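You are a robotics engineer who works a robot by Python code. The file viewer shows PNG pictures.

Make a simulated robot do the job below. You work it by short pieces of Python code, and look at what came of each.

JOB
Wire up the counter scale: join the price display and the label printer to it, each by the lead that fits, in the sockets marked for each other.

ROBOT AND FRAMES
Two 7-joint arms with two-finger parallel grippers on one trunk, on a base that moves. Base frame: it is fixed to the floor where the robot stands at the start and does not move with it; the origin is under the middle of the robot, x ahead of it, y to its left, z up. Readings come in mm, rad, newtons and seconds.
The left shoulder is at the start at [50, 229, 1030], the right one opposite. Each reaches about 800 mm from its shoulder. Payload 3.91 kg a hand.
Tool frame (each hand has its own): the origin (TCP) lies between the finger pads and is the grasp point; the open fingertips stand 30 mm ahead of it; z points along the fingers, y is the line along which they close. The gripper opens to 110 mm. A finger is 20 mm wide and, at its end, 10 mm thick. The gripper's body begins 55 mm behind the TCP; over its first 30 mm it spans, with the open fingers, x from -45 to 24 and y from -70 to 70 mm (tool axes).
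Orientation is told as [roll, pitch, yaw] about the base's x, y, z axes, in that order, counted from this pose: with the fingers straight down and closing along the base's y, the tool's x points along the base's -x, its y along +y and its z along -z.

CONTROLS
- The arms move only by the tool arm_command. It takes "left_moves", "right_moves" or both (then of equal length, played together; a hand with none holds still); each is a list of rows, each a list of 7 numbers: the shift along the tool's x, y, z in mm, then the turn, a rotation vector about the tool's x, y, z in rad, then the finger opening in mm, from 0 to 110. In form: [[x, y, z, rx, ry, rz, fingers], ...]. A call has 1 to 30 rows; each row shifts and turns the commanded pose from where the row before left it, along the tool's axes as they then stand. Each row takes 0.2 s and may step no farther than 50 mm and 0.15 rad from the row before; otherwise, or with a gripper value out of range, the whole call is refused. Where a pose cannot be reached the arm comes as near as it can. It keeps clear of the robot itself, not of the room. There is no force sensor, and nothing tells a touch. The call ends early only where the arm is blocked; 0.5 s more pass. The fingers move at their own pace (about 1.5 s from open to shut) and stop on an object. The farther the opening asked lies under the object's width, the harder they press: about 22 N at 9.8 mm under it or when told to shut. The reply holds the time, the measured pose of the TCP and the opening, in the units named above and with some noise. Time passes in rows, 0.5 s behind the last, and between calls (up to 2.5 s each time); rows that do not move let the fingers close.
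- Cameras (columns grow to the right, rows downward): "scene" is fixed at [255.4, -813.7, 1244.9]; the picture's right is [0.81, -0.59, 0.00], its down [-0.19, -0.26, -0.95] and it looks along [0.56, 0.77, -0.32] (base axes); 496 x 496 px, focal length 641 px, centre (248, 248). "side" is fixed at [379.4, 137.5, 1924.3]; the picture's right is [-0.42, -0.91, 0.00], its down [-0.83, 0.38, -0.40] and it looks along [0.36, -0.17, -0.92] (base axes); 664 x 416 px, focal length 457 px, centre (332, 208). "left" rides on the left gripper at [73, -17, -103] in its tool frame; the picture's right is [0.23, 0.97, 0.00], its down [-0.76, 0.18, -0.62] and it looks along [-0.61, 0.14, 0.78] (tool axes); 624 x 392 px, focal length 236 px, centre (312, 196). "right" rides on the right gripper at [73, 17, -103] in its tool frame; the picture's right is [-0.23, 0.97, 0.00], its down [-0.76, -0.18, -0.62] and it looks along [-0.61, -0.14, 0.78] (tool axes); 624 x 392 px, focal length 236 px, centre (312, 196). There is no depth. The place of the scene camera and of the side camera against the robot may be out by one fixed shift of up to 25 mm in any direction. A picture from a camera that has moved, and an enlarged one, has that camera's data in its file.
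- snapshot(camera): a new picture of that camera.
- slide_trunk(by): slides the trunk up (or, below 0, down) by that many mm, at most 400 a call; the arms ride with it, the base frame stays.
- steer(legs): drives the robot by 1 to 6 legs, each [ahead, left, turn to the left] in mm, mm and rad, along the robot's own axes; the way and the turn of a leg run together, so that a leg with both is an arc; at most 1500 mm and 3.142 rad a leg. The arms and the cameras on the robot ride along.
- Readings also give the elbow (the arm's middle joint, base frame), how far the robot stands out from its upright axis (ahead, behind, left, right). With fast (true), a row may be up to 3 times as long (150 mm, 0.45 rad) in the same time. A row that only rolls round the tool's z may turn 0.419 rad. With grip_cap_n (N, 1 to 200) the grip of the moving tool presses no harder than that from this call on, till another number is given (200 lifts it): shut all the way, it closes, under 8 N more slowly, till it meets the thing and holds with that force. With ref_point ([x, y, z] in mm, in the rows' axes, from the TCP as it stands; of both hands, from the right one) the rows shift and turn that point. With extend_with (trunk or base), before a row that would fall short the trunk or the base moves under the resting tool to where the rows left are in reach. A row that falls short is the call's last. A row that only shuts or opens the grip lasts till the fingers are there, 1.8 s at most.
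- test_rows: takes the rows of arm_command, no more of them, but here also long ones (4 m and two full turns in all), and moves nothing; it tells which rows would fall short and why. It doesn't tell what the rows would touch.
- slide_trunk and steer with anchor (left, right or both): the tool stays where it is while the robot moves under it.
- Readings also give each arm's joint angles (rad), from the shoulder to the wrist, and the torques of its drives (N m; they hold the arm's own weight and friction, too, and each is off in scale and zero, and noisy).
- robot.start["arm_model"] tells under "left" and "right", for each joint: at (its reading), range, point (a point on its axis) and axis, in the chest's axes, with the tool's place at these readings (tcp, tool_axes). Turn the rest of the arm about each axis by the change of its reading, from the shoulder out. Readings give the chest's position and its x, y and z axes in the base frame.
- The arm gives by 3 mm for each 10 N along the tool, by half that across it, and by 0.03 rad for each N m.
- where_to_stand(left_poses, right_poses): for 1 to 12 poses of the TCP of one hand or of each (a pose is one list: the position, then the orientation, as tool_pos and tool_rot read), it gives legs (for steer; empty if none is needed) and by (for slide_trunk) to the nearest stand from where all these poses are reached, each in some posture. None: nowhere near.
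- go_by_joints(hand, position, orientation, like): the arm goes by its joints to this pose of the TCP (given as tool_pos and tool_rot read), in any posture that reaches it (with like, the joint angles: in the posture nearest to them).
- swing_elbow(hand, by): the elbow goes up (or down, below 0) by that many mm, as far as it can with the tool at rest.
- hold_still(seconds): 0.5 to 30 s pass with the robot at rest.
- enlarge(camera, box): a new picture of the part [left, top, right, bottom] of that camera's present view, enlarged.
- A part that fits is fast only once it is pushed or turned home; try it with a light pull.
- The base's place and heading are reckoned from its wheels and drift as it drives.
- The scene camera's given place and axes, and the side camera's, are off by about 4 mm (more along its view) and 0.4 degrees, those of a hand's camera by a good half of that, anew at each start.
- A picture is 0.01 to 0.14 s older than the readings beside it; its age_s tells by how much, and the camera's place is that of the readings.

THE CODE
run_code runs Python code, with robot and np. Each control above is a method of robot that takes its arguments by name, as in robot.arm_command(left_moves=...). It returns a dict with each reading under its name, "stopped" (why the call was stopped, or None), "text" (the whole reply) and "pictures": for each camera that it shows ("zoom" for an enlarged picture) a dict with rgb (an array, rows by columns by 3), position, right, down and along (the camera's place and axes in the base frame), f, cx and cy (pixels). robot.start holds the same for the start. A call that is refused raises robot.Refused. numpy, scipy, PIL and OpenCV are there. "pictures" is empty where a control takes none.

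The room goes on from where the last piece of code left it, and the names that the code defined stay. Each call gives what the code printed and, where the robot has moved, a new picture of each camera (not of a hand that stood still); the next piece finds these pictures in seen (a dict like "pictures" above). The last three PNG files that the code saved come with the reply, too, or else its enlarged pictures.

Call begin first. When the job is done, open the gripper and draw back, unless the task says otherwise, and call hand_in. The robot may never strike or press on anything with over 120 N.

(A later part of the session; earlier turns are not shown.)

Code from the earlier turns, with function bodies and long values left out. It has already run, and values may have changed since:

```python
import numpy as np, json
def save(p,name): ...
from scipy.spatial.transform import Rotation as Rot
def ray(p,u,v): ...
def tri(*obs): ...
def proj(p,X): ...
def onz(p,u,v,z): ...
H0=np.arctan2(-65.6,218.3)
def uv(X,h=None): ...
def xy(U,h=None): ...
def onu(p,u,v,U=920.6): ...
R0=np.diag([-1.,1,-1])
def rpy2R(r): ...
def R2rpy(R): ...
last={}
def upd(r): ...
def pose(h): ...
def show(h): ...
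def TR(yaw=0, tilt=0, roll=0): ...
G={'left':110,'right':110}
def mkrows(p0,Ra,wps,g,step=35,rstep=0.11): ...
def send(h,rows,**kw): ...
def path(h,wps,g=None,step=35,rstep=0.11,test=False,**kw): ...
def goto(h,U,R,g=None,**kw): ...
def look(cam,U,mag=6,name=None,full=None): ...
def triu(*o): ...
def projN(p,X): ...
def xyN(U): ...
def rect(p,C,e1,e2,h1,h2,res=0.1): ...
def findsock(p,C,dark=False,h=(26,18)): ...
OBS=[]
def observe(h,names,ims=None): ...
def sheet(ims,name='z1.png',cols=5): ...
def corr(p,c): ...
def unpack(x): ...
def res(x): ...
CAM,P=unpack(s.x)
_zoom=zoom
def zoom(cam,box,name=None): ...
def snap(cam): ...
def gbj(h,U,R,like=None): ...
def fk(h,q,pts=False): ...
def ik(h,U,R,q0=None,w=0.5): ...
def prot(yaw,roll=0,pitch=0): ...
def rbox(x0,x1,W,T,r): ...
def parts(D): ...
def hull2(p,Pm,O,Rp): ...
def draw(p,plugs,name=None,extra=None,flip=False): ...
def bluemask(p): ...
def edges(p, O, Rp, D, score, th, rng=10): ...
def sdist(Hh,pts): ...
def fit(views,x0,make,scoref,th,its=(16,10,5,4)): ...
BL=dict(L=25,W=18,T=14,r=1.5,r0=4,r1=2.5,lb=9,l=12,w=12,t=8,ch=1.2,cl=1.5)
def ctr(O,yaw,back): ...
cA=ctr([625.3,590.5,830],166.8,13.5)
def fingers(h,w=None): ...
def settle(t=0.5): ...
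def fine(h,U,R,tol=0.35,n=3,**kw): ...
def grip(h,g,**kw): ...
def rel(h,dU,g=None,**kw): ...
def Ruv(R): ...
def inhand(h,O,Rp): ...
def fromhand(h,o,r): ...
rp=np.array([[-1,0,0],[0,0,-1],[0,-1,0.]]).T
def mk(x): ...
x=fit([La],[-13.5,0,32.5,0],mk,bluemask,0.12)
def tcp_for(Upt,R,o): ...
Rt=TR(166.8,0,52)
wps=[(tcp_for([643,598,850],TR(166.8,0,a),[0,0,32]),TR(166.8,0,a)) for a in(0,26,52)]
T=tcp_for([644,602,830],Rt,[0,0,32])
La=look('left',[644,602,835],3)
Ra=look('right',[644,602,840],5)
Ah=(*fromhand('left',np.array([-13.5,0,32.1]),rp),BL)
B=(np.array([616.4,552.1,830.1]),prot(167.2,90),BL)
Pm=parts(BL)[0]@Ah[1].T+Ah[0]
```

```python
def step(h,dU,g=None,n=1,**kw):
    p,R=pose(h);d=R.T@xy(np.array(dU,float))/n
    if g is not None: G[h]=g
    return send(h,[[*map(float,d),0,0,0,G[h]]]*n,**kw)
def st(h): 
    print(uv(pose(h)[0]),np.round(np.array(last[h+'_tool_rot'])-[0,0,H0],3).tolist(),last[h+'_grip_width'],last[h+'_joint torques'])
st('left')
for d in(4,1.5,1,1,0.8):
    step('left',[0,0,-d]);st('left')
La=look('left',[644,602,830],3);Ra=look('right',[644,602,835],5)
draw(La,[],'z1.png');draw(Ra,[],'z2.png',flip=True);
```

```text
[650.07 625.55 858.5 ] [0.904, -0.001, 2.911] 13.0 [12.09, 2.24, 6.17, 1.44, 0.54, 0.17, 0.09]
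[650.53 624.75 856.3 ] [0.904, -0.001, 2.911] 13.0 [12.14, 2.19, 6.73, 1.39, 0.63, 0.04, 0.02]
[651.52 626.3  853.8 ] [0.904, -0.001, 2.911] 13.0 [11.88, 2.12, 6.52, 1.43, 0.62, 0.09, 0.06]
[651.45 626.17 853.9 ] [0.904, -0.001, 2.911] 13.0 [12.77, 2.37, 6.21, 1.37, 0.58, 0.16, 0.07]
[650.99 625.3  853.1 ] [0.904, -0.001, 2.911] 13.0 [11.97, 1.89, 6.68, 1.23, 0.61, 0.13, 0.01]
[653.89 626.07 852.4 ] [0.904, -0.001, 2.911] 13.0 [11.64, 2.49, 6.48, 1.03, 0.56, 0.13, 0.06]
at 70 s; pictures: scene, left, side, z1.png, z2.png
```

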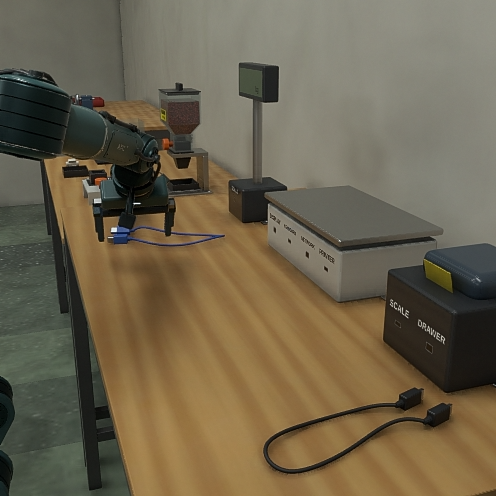

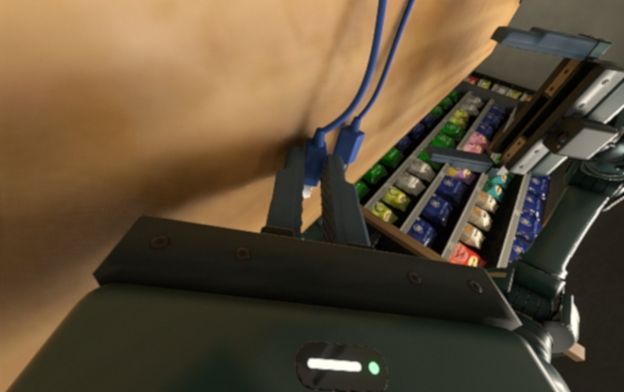

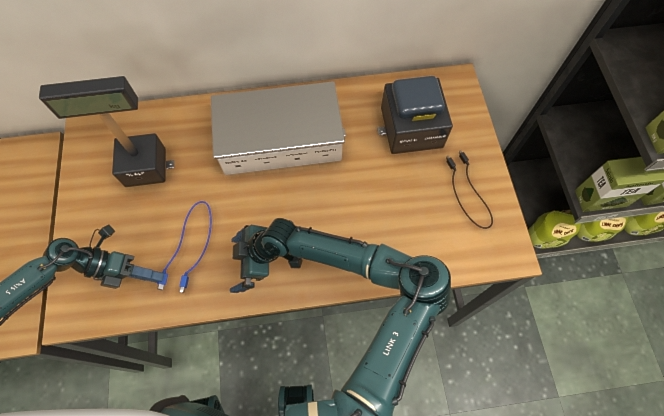

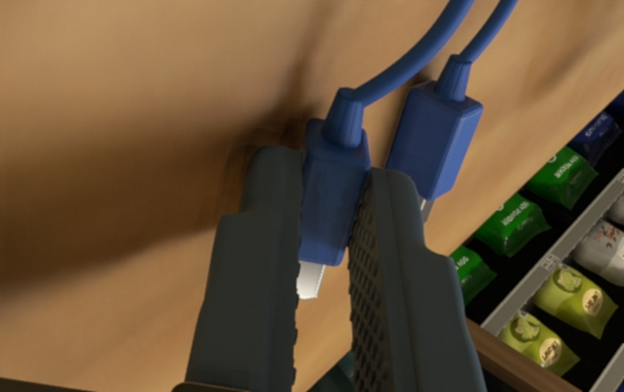

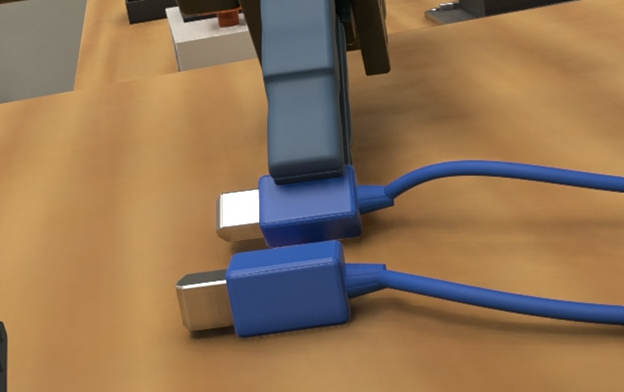

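```python
La=look('left',[660,580,830],5);Ra=look('right',[660,580,832],6)
draw(La,[],'z1.png');draw(Ra,[],'z2.png');
Ah=(*fromhand('left',np.array([-13.5,0,32.1]),rp),BL)
draw(Ra,[Ah,B],'z3.png')
print((parts(BL)[0]@Ah[1].T+Ah[0])[:,2].min())
```

```text
822.0851345039199
at 70 s; pictures: z1.png, z2.png, z3.png
```

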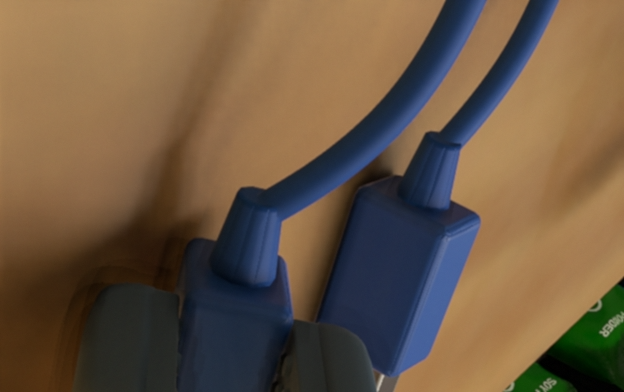

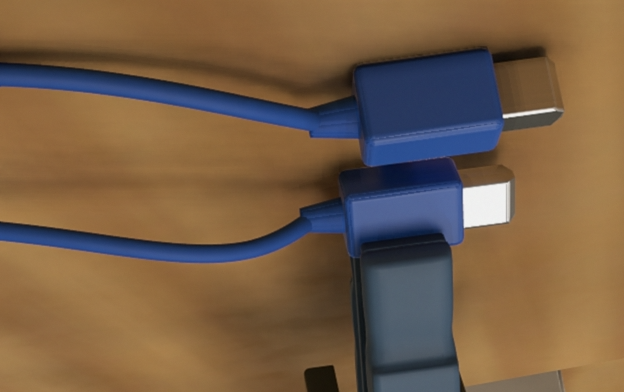

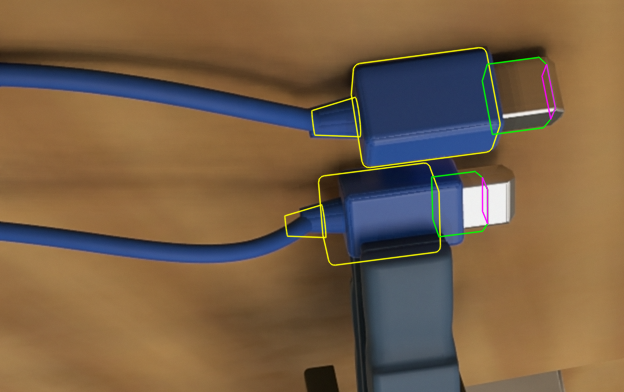

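```python
p,R=pose('left');n=Ruv(R)[:,1];n=n*np.sign(n[2]);print(n)
step('left',n*3.0,g=19);st('left')
La=look('left',[650,595,830],3);draw(La,[],'z1.png')
zt=Ruv(R)[:,2].copy();zt[2]=0;zt/=np.linalg.norm(zt)
step('left',-zt*18+[0,0,0.5],n=9);st('left')
La=look('left',[650,595,830],3);Ra=look('right',[644,602,835],5)
draw(La,[],'z2.png');draw(Ra,[],'z3.png',flip=True);
```

```text
[-0.14 -0.6   0.79]
[651.53 625.57 854.1 ] [0.904, -0.001, 2.911] 18.3 [11.55, 2.63, 6.11, 0.71, 0.28, 0.04, 0.05]
[654.53 642.34 854.4 ] [0.906, 0.0, 2.914] 18.6 [11.5, 3.17, 6.49, 0.95, 0.46, 0.26, 0.04]
at 73 s; pictures: scene, left, side, z1.png, z2.png, z3.png
```

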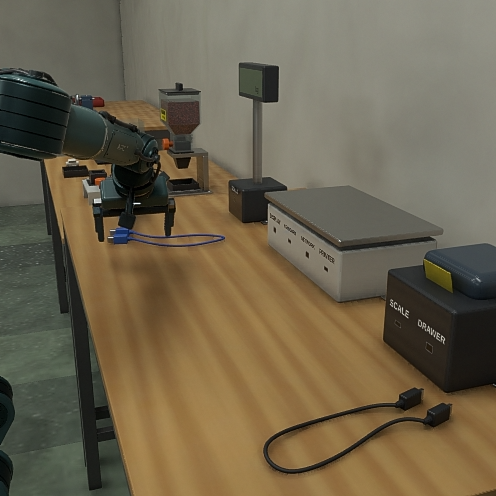

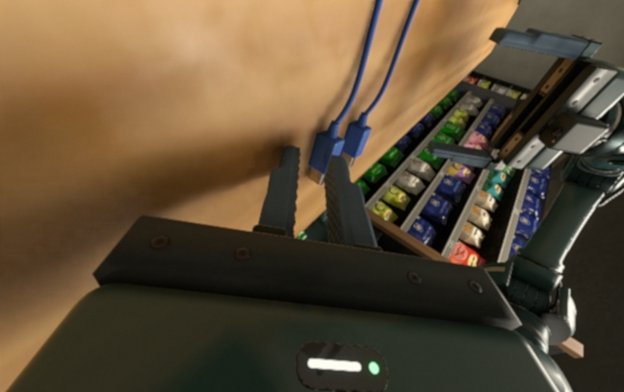

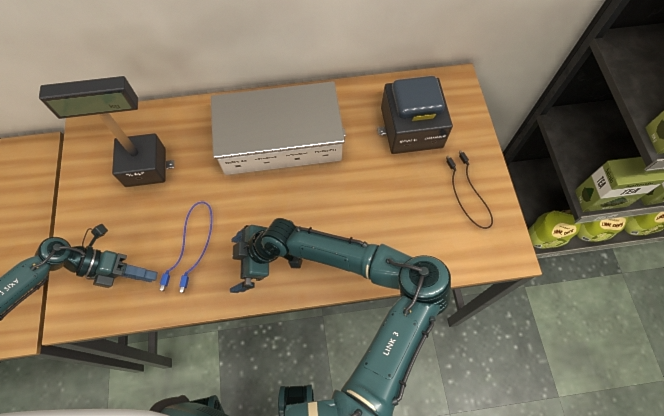

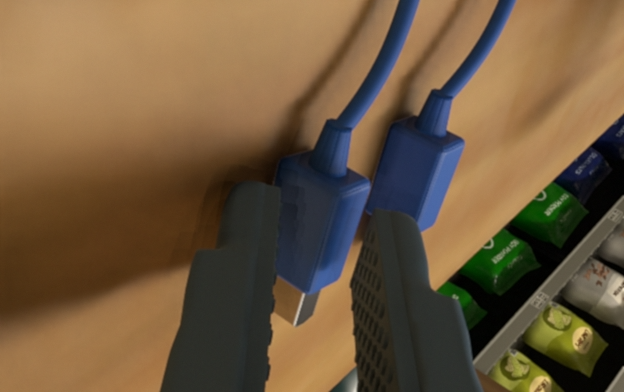

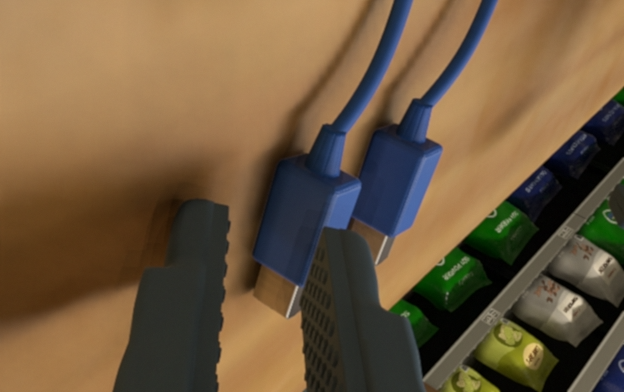

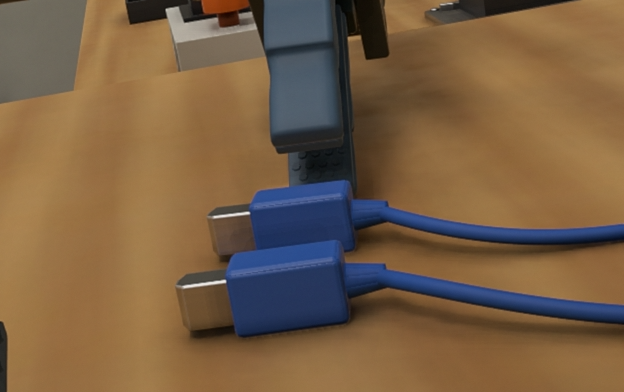

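```python
def rpose(h): return np.array(last[h+'_tool_pos'],float),rpy2R(last[h+'_tool_rot'])
EST={h:rpose(h) for h in('left','right')}
def pose(h): return EST[h][0].copy(),EST[h][1].copy()
def send(h,rows,k=None,**kw):
    r=None
    for i in range(0,len(rows),30):
        rr=rows[i:i+30];p,R=EST[h];p=p.copy();dist=0
        r=upd(robot.arm_command(**{h+'_moves':rr},**kw))
        for x in rr:
            p=p+R@np.array(x[:3]);R=R@Rot.from_rotvec(x[3:6]).as_matrix();dist+=np.linalg.norm(x[:3])+150*np.linalg.norm(x[3:6])
        pm,Rm=rpose(h);e=pm-p;er=Rot.from_matrix(R.T@Rm).as_rotvec()
        kk=k if k is not None else min(0.5,dist/120)
        if np.linalg.norm(e)>6 or np.linalg.norm(er)>0.04 or r.get('stopped'):
            print('OFF',h,uv(e),er,r['text'][:400]);EST[h]=(pm,Rm);break
        EST[h]=(p+kk*e,R@Rot.from_rotvec(kk*er).as_matrix())
    return r
def show(h):
    p,R=pose(h);pm,Rm=rpose(h)
    print(h,'est',uv(p),'read-est',uv(pm-p),np.round(Rot.from_matrix(Ruv(Rm)@Ruv(R).T).as_rotvec(),3).tolist(),'grip',last[h+'_grip_width'],'q',np.round(last[h+'_joint angles'],2).tolist())
def gbj(h,U,R,like=None):
    kw={} if like is None else {'like':like}
    r=upd(robot.go_by_joints(hand=h,position=xy(U).tolist(),orientation=R2rpy(R).tolist(),**kw)); EST[h]=(xy(np.array(U,float)),R); show(h); return r
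path('left',[([656,650,900],Rt),([650,700,980],TR(166.8,0,0)),([640,740,1000],TR(80,0,0)),([640,760,1000],TR(0,10,0))],rstep=0.14);show('left')
print(ik('right',[613,597,855],TR(167)))
print(ik('right',[720,640,920],TR(90),[1.6,.4,-2,1.6,1.6,-1,-.6]))
for v in(560,620):
  for rl in(45,60):
    print(v,rl,ik('right',[740,v-20,930],TR(0,0,rl),[1.4,.5,-1.8,1.5,1.7,-.8,1]))
    print(v,rl,ik('left',[700,v+20,930],TR(0,25,rl-90)))
print(ik('left',[880,651,885],TR(0,25,0)));print(ik('left',[880,397,885],TR(0,25,0)))
```

```text
left est [640.33 759.96 999.85] read-est [-0.11 -0.16  0.45] [-0.004, -0.001, 0.001] grip 18.9 q [1.93, 1.1, -1.98, 1.98, -1.59, 1.31, -2.26]
(array([ 1.48, -0.21, -1.93,  1.17,  1.63, -1.23, -1.54]), 0.0, array([ 537.26,  323.79, 1145.2 ]))
(array([ 1.43, -0.4 , -1.57,  0.57,  1.44, -1.41, -0.6 ]), 22.34, array([ 514.75,  381.35, 1137.75]))
560 45 (array([ 1.32,  0.23, -1.52,  1.12,  1.97, -0.9 ,  0.63]), 0.0, array([ 534.89,  189.27, 1102.97]))
560 45 (array([ 1.43,  0.9 , -1.81,  1.86, -1.79,  0.39, -1.92]), 0.0, array([ 450.61,  932.21, 1145.04]))
560 60 (array([ 1.15,  0.27, -1.34,  1.1 ,  2.1 , -0.86,  0.38]), 0.0, array([ 516.89,  176.66, 1057.98]))
560 60 (array([ 1.51,  0.82, -1.81,  1.89, -1.98,  0.68, -1.77]), 0.0, array([ 470.34,  914.47, 1159.18]))
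620 45 (array([ 1.32,  0.05, -1.52,  0.96,  1.95, -0.89,  0.65]), 0.0, array([ 540.03,  244.49, 1102.88]))
620 45 (array([ 1.47,  1.04, -1.85,  1.84, -1.42,  0.38, -2.35]), 0.0, array([ 417.73,  959.13, 1154.96]))
620 60 (array([ 1.16,  0.11, -1.35,  0.97,  2.06, -0.82,  0.41]), 0.0, array([ 525.26,  227.89, 1059.52]))
620 60 (array([ 1.57,  0.97, -1.9 ,  1.89, -1.81,  0.6 , -1.99]), 0.0, array([ 436.88,  946.05, 1171.86]))
(array([ 1.5 ,  0.32, -1.93,  0.86, -1.65,  0.88, -2.47]), 0.0, array([ 543.71,  778.5 , 1149.94]))
(array([ 1.34, -0.4 , -1.57,  0.15, -1.97,  0.94, -2.46]), 27.36, array([ 512.57,  560.24, 1115.51]))
at 80 s; pictures: scene, left, side
```

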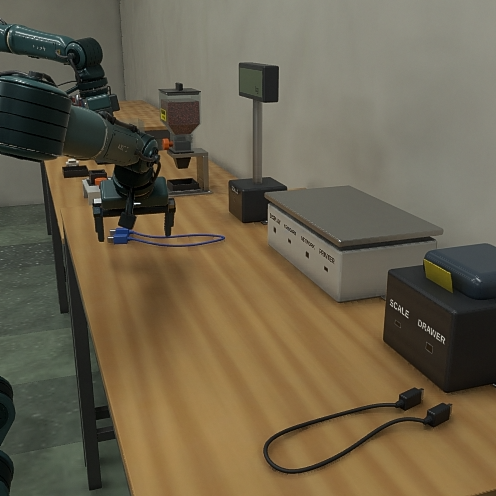

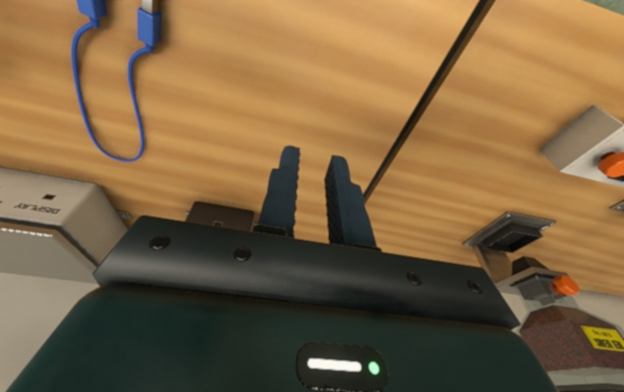

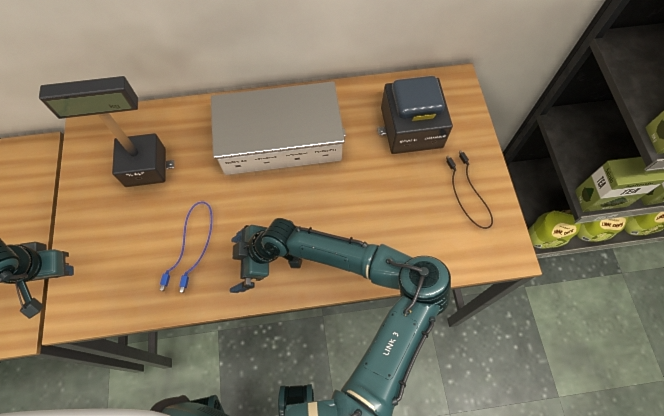

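```python
r=upd(robot.slide_trunk(by=-70,anchor='both'));print(last['chest position'])
for h in EST: show(h); EST[h]=rpose(h)
print(ik('right',[680,620,930],TR(90),[1.6,.4,-2,1.6,1.6,-1,-.6]))
print(ik('right',[770,560,930],TR(0,0,50),[1.4,.5,-1.8,1.5,1.7,-.8,1]))
print(ik('left',[880,397,885],TR(0,25,0)))
wps=[(np.array([630,470,930.]),TR(110,15)),(np.array([620,590,900.]),TR(167,0))]
path('right',wps,test=True)
path('right',wps,g=24);show('right');settle()
Ra=look('right',[630,590,830],3)
def mk(x): return [(np.array([x[0],x[1],830]),prot(x[2],90),BL)]
draw(Ra,mk([622,595,167]),'z1.png');
```

```text
[320.2, 398.7, 1112.7]
left est [640.33 759.96 999.85] read-est [-0.26 -0.    0.25] [-0.002, 0.001, 0.003] grip 18.9 q [2.06, 1.1, -1.92, 1.95, -1.47, 1.45, -2.3]
right est [639.53 401.43 899.7 ] read-est [-0.19 -0.06  0.5 ] [-0.0, -0.001, 0.0] grip 109.6 q [1.54, 0.77, -1.72, 1.86, 1.8, -0.86, -0.54]
(array([ 1.7 , -0.34, -1.8 ,  0.78,  1.86, -1.47, -0.48]), 0.0, array([ 524.1 ,  364.17, 1145.61]))
(array([ 1.39,  0.14, -1.42,  0.95,  2.05, -0.99,  0.57]), 0.0, array([ 543.94,  216.33, 1058.51]))
(array([ 1.46, -0.4 , -1.57,  0.17, -1.89,  1.06, -2.48]), 19.12, array([ 518.85,  559.76, 1082.78]))
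16 every row is in reach
right est [620.27 589.87 899.6 ] read-est [ 0.27 -0.13 -0.4 ] [-0.002, 0.005, 0.002] grip 23.9 q [1.65, -0.14, -1.75, 1.26, 1.72, -1.42, -1.55]
at 86 s; pictures: scene, right, side, z1.png
```

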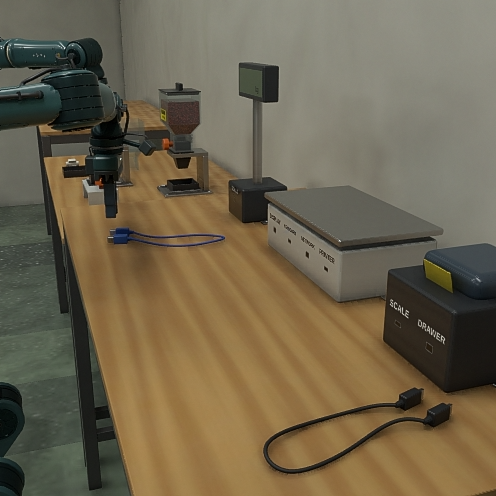

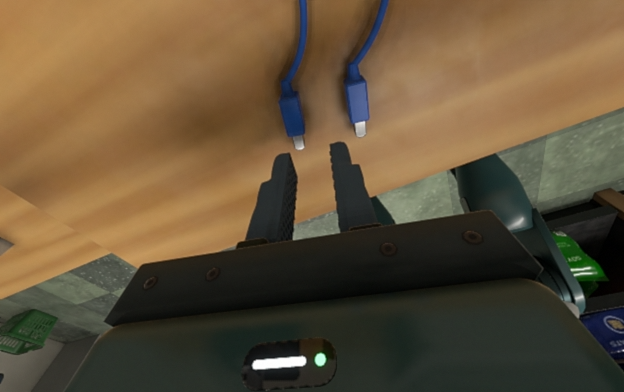

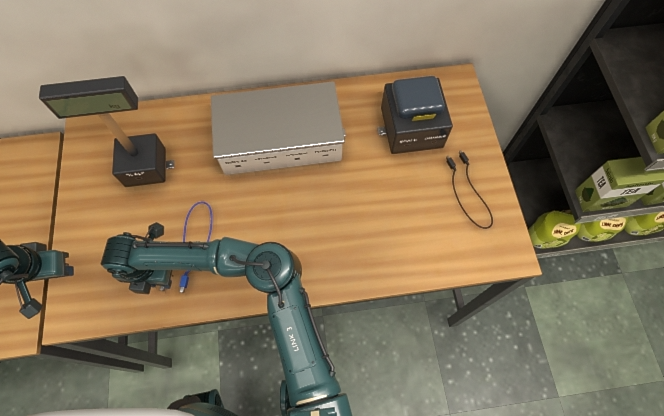

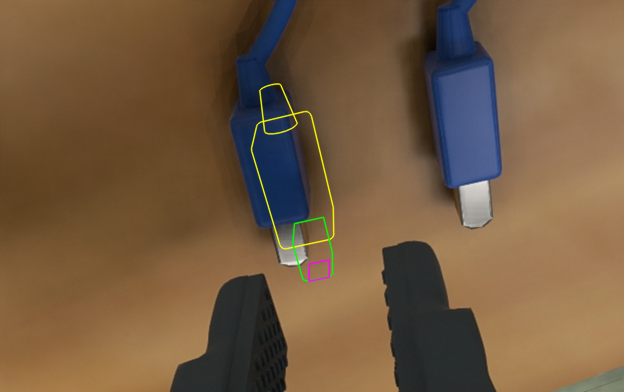

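```python
def mk(x): return [(np.array([x[0],x[1],830]),prot(x[2],90),BL),(np.array([x[3],x[4],830]),prot(x[5],90),BL)]
x=fit([Ra],[628,599,167,616.5,552,167],mk,bluemask,0.03)
draw(Ra,mk(x),'z1.png');A=mk(x)[0];yA=x[2]
def giver_pose(O,yaw,lean=10,ahead=12.5,dz=-4.5):
    R=TR(yaw,-lean);F=ctr(O,yaw,-ahead)+[0,0,dz]
    return tcp_for(F,R,[0,0,30]),R
T,Rg=giver_pose(A[0],yA);print(T)
goto('right',T+[0,0,20],Rg,step=15);settle();show('right')
Rb=look('right',A[0],4)
x2=fit([Rb],x[:3],lambda x:[(np.array([x[0],x[1],830]),prot(x[2],90),BL)],bluemask,0.06)
draw(Rb,[(np.array([x2[0],x2[1],830]),prot(x2[2],90),BL)],'z2.png',fingers('right'));
```

```text
fit [629.14 597.83 164.19 618.43 551.9  168.6 ] rms px 1.75 [[50, 75]]
[612.1  602.65 855.04]
right est [612.5  603.22 875.07] read-est [ 0.51  0.44 -0.17] [0.003, -0.001, 0.0] grip 23.9 q [1.71, -0.21, -1.86, 1.34, 1.6, -1.33, -1.33]
fit [629.36 597.21 164.58] rms px 1.18 [[64]]
at 87 s; pictures: scene, right, side, z1.png, z2.png
```

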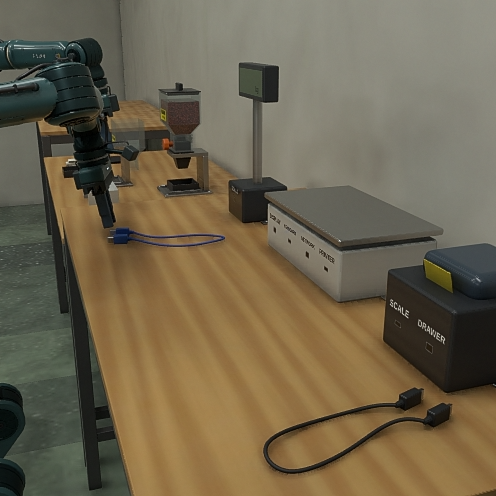

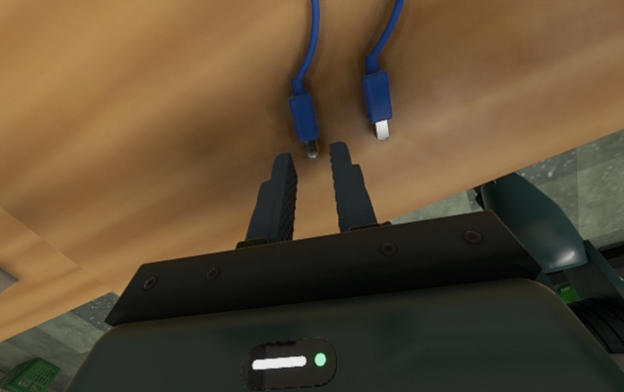

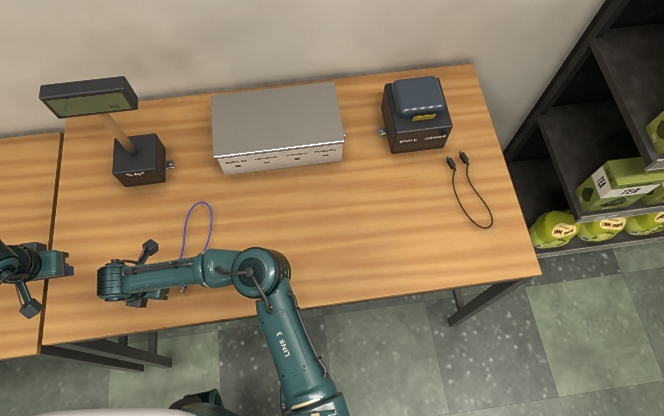

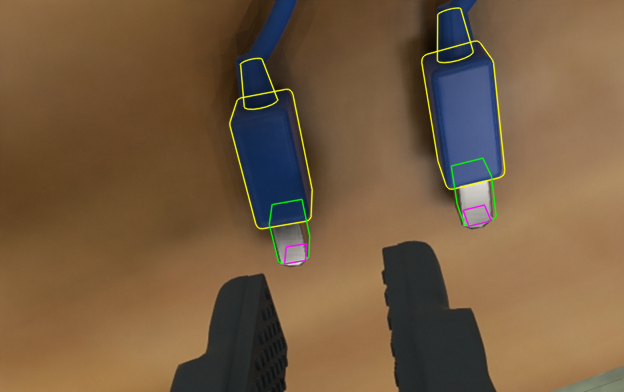

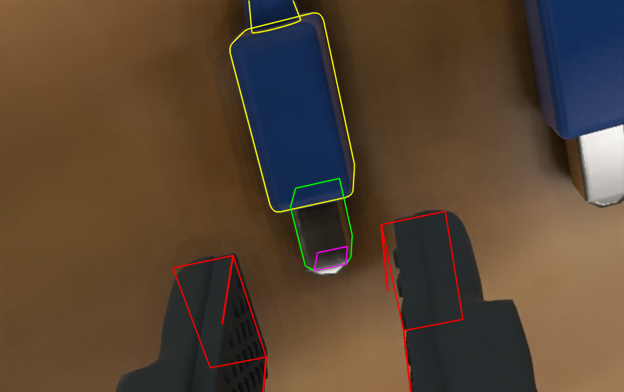

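```python
step('right',[0,0,-20],n=4);settle();show('right')
Rb=look('right',A[0],4);draw(Rb,[],'z1.png',fingers('right'))
zoom('scene',[85,200,155,270],'z2.png');
```

```text
right est [612.58 603.08 855.09] read-est [ 0.35 -0.91 -0.09] [0.002, -0.001, 0.0] grip 23.9 q [1.67, -0.21, -1.89, 1.33, 1.57, -1.3, -1.32]
at 89 s; pictures: scene, right, side, z1.png, z2.png
```

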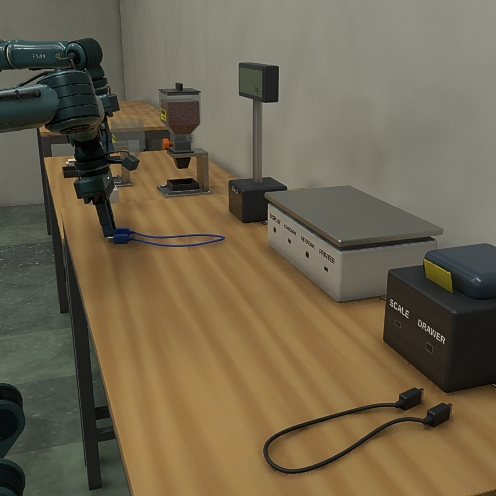

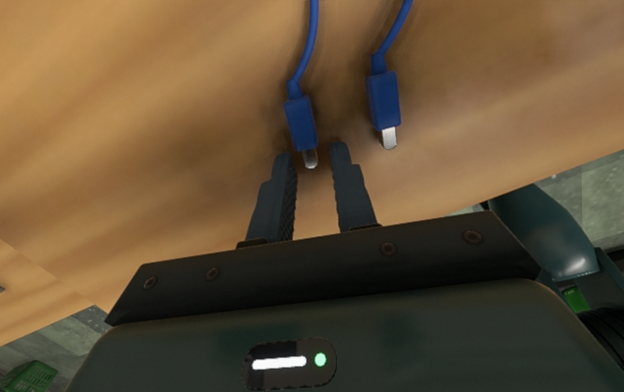

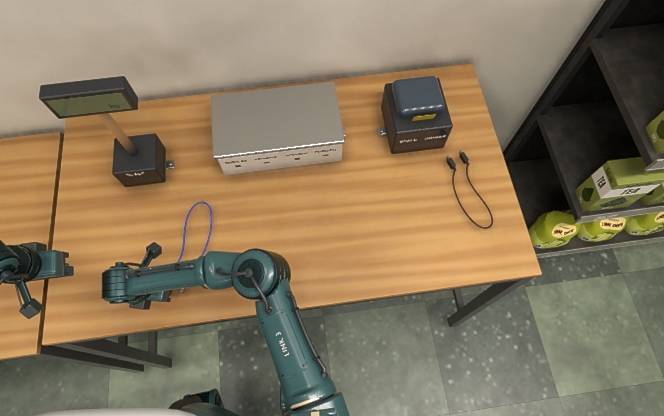

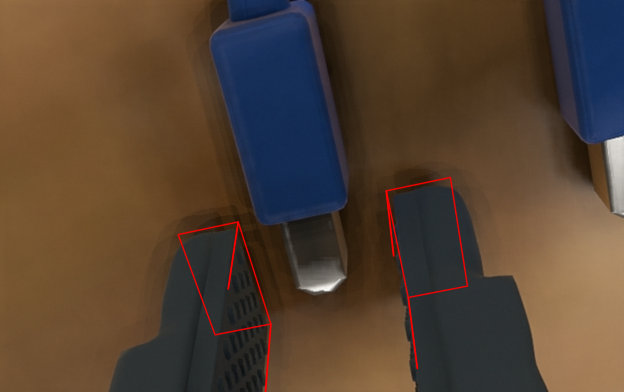

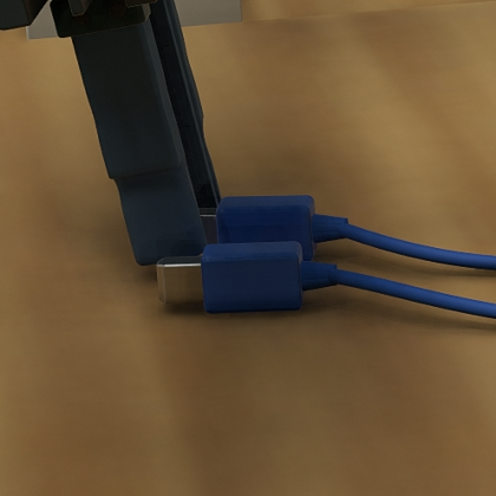

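```python
MOUNT={}
for h in('left','right'):
    ts=[];Rs=[]
    for o in OBS:
        if o['h']!=h: continue
        p,R=o['tool'];q=corr(o['p'],CAM[h])
        ts.append(R.T@(q['position']-p));Rs.append(R.T@np.stack([q['right'],q['down'],q['along']],1))
    MOUNT[h]=(np.mean(ts,0),Rot.from_matrix(np.array(Rs)).mean().as_matrix());print(h,MOUNT[h][0],np.std(ts,0))
def place(p,h):
    q=dict(p);P_,R_=pose(h);q['position']=P_+R_@MOUNT[h][0];q['right'],q['down'],q['along']=(R_@MOUNT[h][1]).T;return q
def zoom(cam,box,name=None):
    p=_zoom(cam,box,name)
    return place(p,cam) if cam in CAM else p
def snap(cam):
    p=robot.snapshot(camera=cam)['pictures'][cam]
    return place(p,cam) if cam in CAM else p
grip('right',0)
oA,rA=inhand('right',np.array([629.3,597.5,830]),prot(yA,90));oA[1]=0;print(oA,rA)
step('right',[0,0,25],n=5);settle();show('right')
Ah=(*fromhand('right',oA,rA),BL)
Rb=look('right',Ah[0],3);draw(Rb,[Ah],'z1.png',fingers('right'))
zoom('scene',[85,190,155,260],'z2.png');
```

```text
left [  76.06  -16.62 -103.09] [0.34 0.59 0.72]
right [  76.97   18.46 -103.85] [1.11 0.49 0.54]
right est [612.58 603.08 855.09] read-est [ 0.35 -0.91  0.01] [0.002, -0.001, 0.0] grip 7.1 q [1.67, -0.21, -1.89, 1.33, 1.57, -1.3, -1.32]
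[12.91  0.   27.8 ] [[-0.98  0.18  0.  ]
 [-0.   -0.   -1.  ]
 [-0.18 -0.98  0.  ]]
right est [612.7  602.67 880.2 ] read-est [ 0.45 -1.58  0.2 ] [0.002, -0.0, 0.0] grip 7.1 q [1.71, -0.2, -1.85, 1.35, 1.6, -1.34, -1.33]
at 91 s; pictures: scene, right, side, z1.png, z2.png
```

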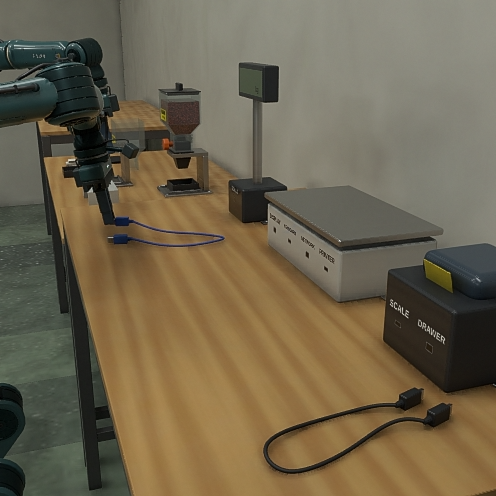

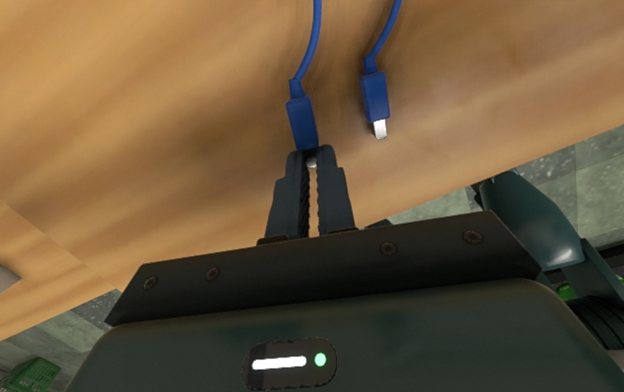

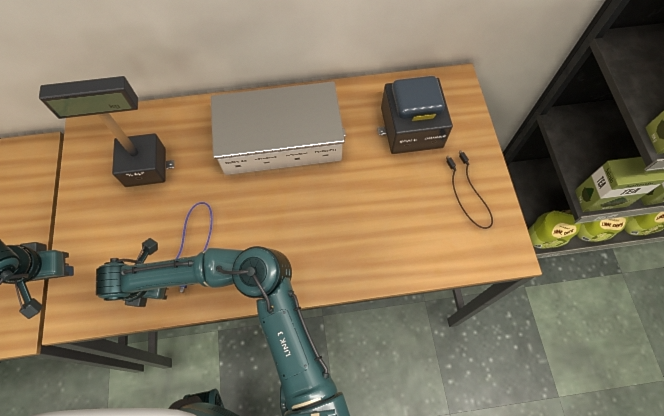

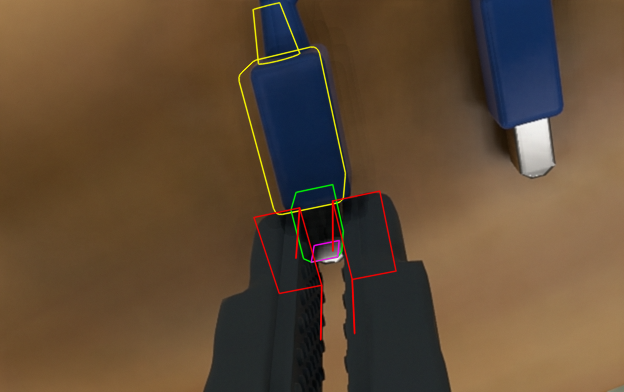

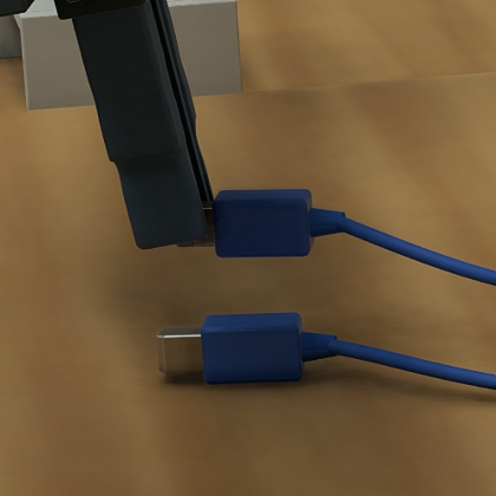

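```python
def hand_for(o,r,O,Rp):
    Ru=Rp@r.T;return np.array(O,float)-Ru@o, Rot.from_euler('z',H0).as_matrix()@Ru
goto('left',[600,820,1010],TR(0,20,-15),g=44);show('left')
wps=[hand_for(oA,rA,O,prot(y,90+rl)) for O,y,rl in[([640,600,885],164,0),([665,605,895],125,0),([700,600,900],85,5),([735,590,905],40,15),([765,580,905],0,25)]]
path('right',wps,test=True)
path('right',wps[:3],step=20,rstep=0.1);show('right')
```

```text
left est [ 600.22  819.42 1009.75] read-est [ 0.22 -0.58 -0.25] [0.001, 0.0, -0.003] grip 43.8 q [2.09, 1.52, -1.84, 2.08, -1.41, 1.35, -2.51]
30 right hand would fall short: row 11, 12, 13, 14, 15, 16, 17, 18, 19, 20, 21, 22, 23, 24, 25, 26, 27, 28, 29, 30 (row 11: joint 2 at its end (1 is at the shoulder); short by 7.0 mm and 0.087 rad; no clear posture reaches the last pose from here; it does with the base 100.0 mm ahead and 0.0 to the left; it does with the tool turned by [0.262, -0.401, -0.209] rad about the base axes; with extend_with the robot looks for a place from which the rows are in reach)
OFF right [-37.59   0.57  -1.6 ] [ 0.16  0.02 -0.49] t: 95.2
left_tool_pos: [808.5, 612.1, 1011.6]
left_tool_rot: [-0.275, -0.335, -0.2]
left_grip_width: 43.8
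left_joint angles: [2.096, 1.517, -1.831, 2.084, -1.403, 1.356, -2.506]
left_joint torques: [5.62, -4.51, 6.08, -0.33, -0.11, -0.38, 0.06]
left_elbow: [559.9, 886.9, 1116.2]
right_tool_pos: [815.7, 400.1, 923.4]
right_tool_rot: [0.016, 0.172, 1.71]
right_grip_width: 7.1
right_joint angles: [1.
right est [666.05 617.92 923.4 ] read-est [0. 0. 0.] [0.0, 0.0, 0.0] grip 7.1 q [1.6, -0.41, -1.6, 0.76, 1.5, -1.69, -0.85]
at 95 s; pictures: scene, right, left, side
```

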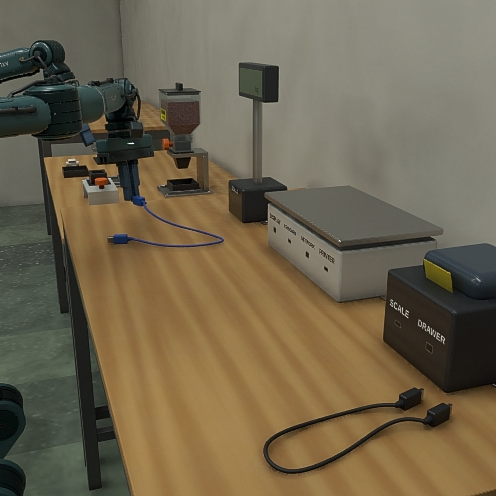

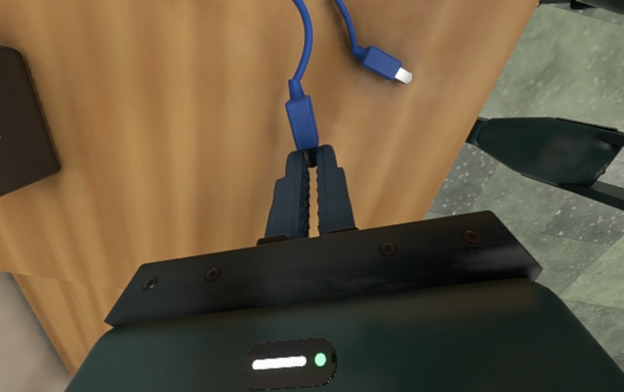

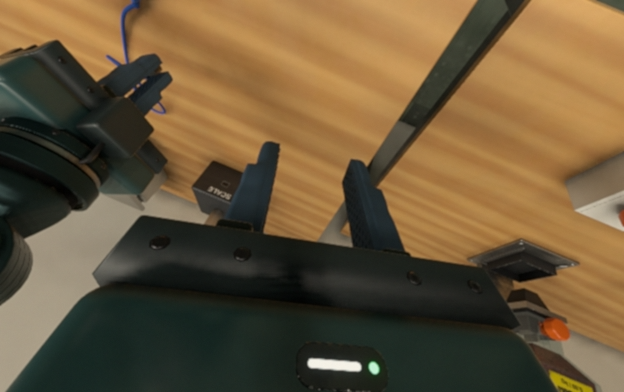

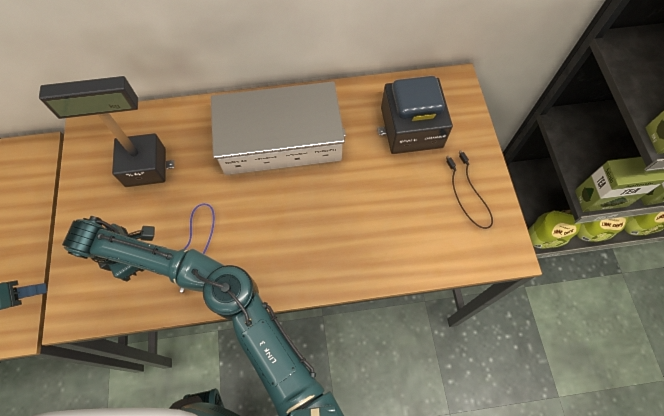

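```python
def safe(h,wps,g=None,step=25,rstep=0.1,**kw):
    p,R=pose(h)
    rows=mkrows(p,R,[(xy(np.array(U,float)),Rr) for U,Rr in wps],G[h],60,0.25)
    t=robot.test_rows(**{h+'_moves':rows[:30]})['text']
    if not t.startswith('every row'): print('NOT MOVED',t);return False
    path(h,[(np.array(U,float),Rr) for U,Rr in wps],g,step,rstep,**kw);show(h);return True
print(fromhand('right',oA,rA)[0])
wps=[hand_for(oA,rA,O,prot(y,90+rl,pt)) for O,y,rl,pt in[([670,585,900],110,0,-12),([700,570,905],80,10,-18),([730,560,905],40,25,-12),([755,555,910],0,35,0)]]
q=last['right_joint angles']
for w in wps:
    q,e,_=ik('right',*w,q);print(q,e)
safe('right',wps)
```

```text
[672.95 601.86 898.22]
[ 1.56 -0.18 -1.5   1.03  1.54 -1.6  -0.72] 0.0
[ 1.54 -0.18 -1.42  0.78  1.64 -1.61 -0.49] 0.0
[ 1.55 -0.35 -1.33  0.19  1.74 -1.65 -0.24] 0.02
[ 1.45 -0.08 -1.24  0.54  1.83 -1.46  0.51] 0.01
right est [771.95 540.55 929.5 ] read-est [-0.66 -0.12 -1.1 ] [-0.001, -0.003, 0.011] grip 7.1 q [1.42, -0.1, -1.17, 0.52, 1.74, -1.49, 0.48]
at 100 s; pictures: scene, right, side
```

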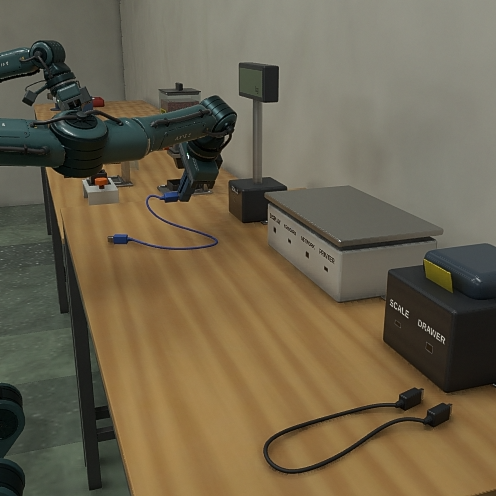

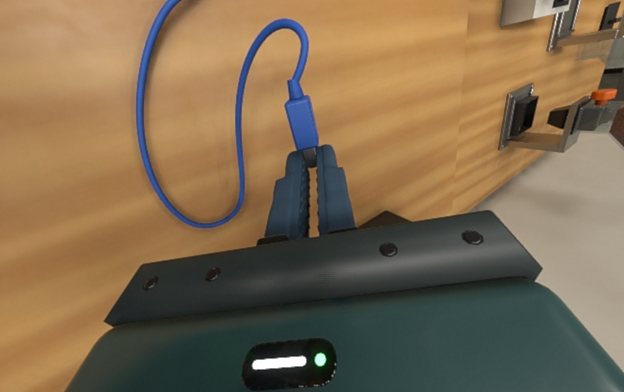

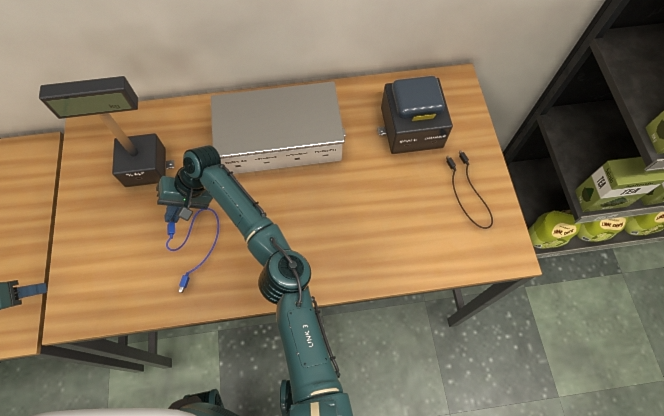

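```python
safe('right',[hand_for(oA,rA,[745,560,915],prot(0,90+50))]);settle()
def taker_pose(O,Rp,tilt=25,back=14,deep=7):
    # Rp: plug frame with its z (thin axis) pointing up towards the taker
    Ru=Rp@Rot.from_euler('y',-tilt,degrees=True).as_matrix()@R0
    F=O+Rp@np.array([-back,0,-deep]);return F-30*Ru[:,2],Rot.from_euler('z',H0).as_matrix()@Ru
O,Rp=fromhand('right',oA,rA)
if Rp[2,2]<0: Rp=Rp@np.diag([1,-1,-1])
T,Rt=taker_pose(O,Rp);print(O,T,np.degrees(Rot.from_matrix(Rt.T@TR(0,25,-40)).magnitude()))
zt=Ruv(Rt)[:,2]
safe('left',[(T-zt*110,Rt),(T-zt*45,Rt)],g=34);settle()
Ah=(O,Rp,BL)
La=look('left',O,3);draw(La,[Ah],'z1.png',fingers('left'))
Rb=look('right',O,2);draw(Rb,[Ah],'z2.png',fingers('left'))
goto('left',T,Rt,test=True,step=8)
```

```text
right est [762.87 540.83 930.87] read-est [ 0.38  0.   -0.47] [0.001, 0.003, 0.005] grip 7.1 q [1.28, 0.04, -1.04, 0.74, 1.83, -1.38, 0.46]
[745.16 559.95 914.73] [718.46 572.82 930.25] 0.23996349023443045
left est [700.25 599.44 961.43] read-est [ 0.85  0.51 -0.13] [-0.001, 0.001, 0.003] grip 33.8 q [1.82, 0.95, -1.93, 1.95, -1.53, 0.58, -1.97]
6 every row is in reach
at 105 s; pictures: scene, right, left, side, z1.png, z2.png
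```

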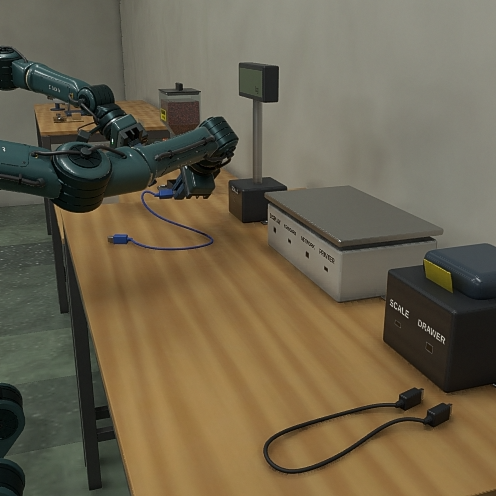

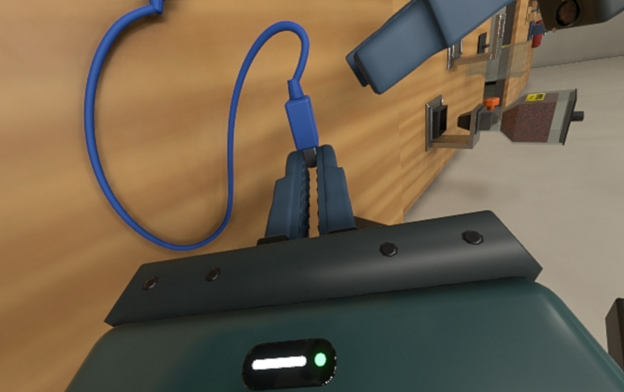

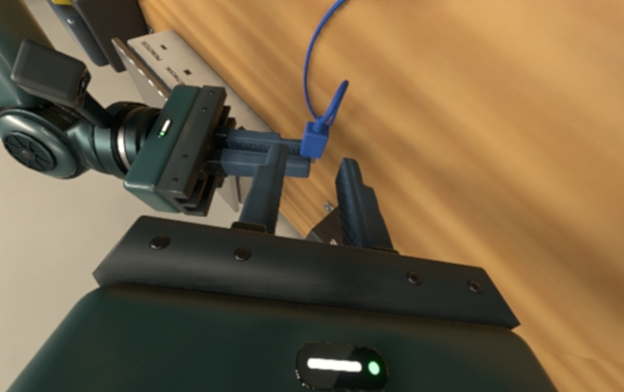

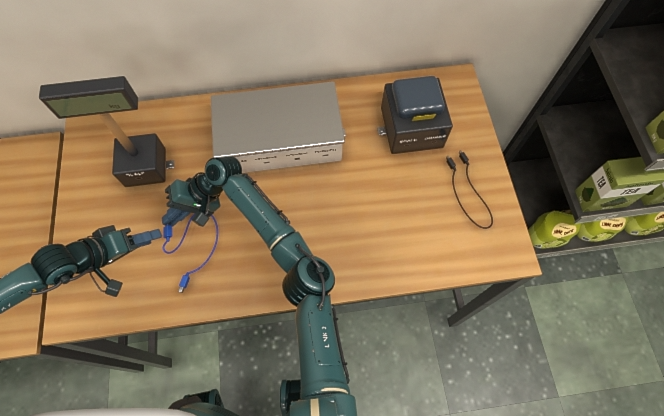

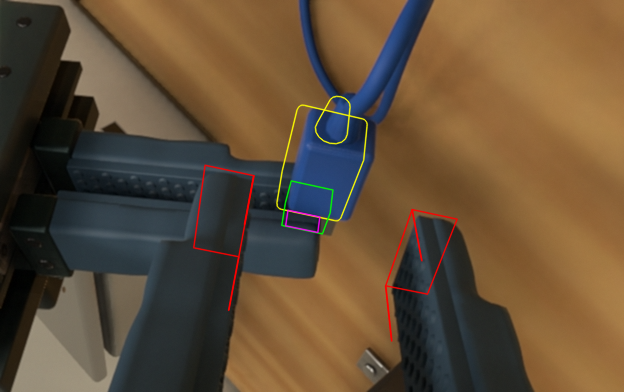

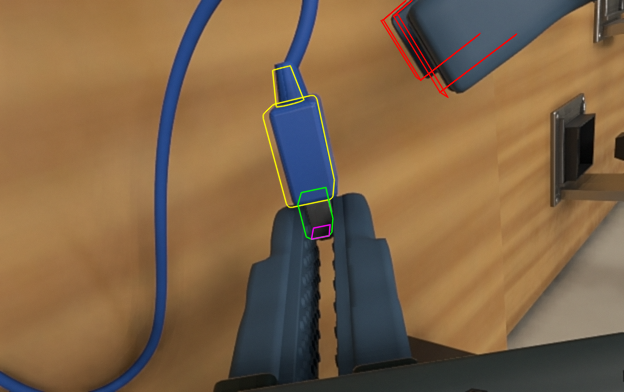

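```python
yt=Ruv(Rt)[:,1]
goto('left',T+yt*1.7-zt*15,Rt,step=10);goto('left',T+yt*1.7,Rt,step=5);settle();show('left');show('right')
La=look('left',O,4);draw(La,[Ah],'z1.png',fingers('left'))
Rb=look('right',O-[15,0,0],3);draw(Rb,[],'z2.png')
```

```text
left est [718.26 573.94 929.14] read-est [-1.52 -1.02 -0.24] [-0.005, -0.003, -0.004] grip 33.8 q [1.74, 0.84, -1.94, 1.86, -1.62, 0.5, -1.91]
right est [762.87 540.83 930.87] read-est [-0.47  0.38 -1.97] [-0.0, 0.0, 0.007] grip 7.1 q [1.28, 0.04, -1.04, 0.75, 1.82, -1.38, 0.46]
at 108 s; pictures: scene, left, side, z1.png, z2.png
```

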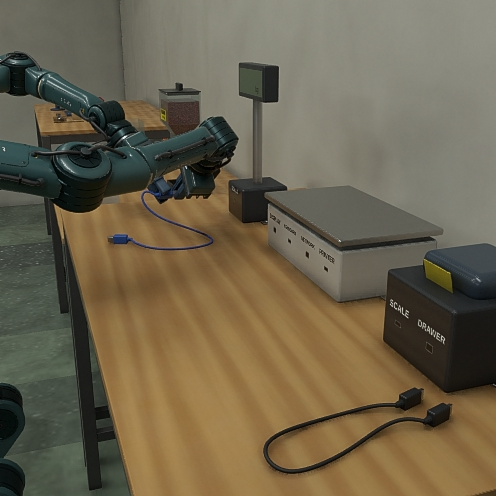

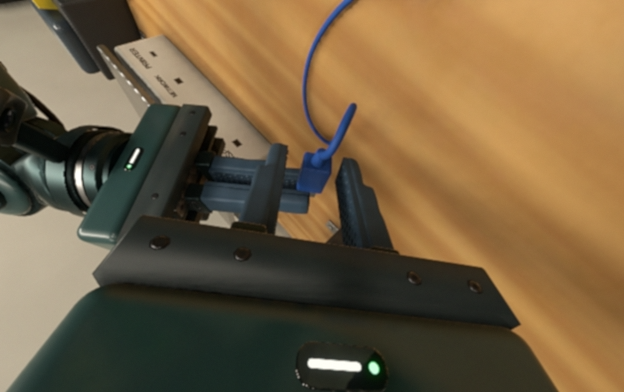

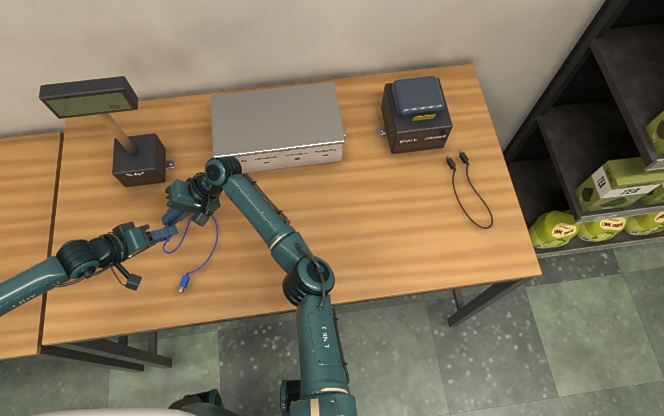

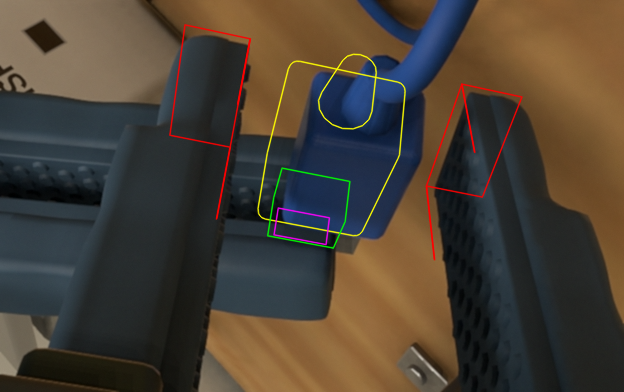

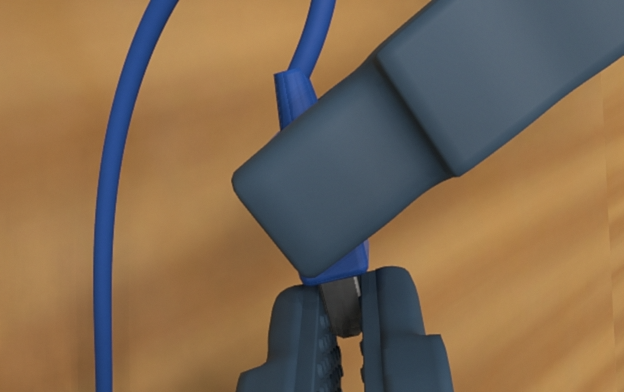

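```python
step('left',yt*1.5);settle()
La0=look('left',O,4);draw(La0,[],'z1.png')
grip('left',0);settle()
La=look('left',O,4);draw(La,[],'z2.png')
Rb=look('right',O-[15,0,0],3);draw(Rb,[],'z3.png');
```

```text
left est [718.24 575.09 928.18] read-est [-1.05  0.15  0.22] [0.004, 0.001, -0.005] grip 17.0 q [1.74, 0.84, -1.94, 1.86, -1.61, 0.51, -1.92]
at 110 s; pictures: scene, left, side, z1.png, z2.png, z3.png
```

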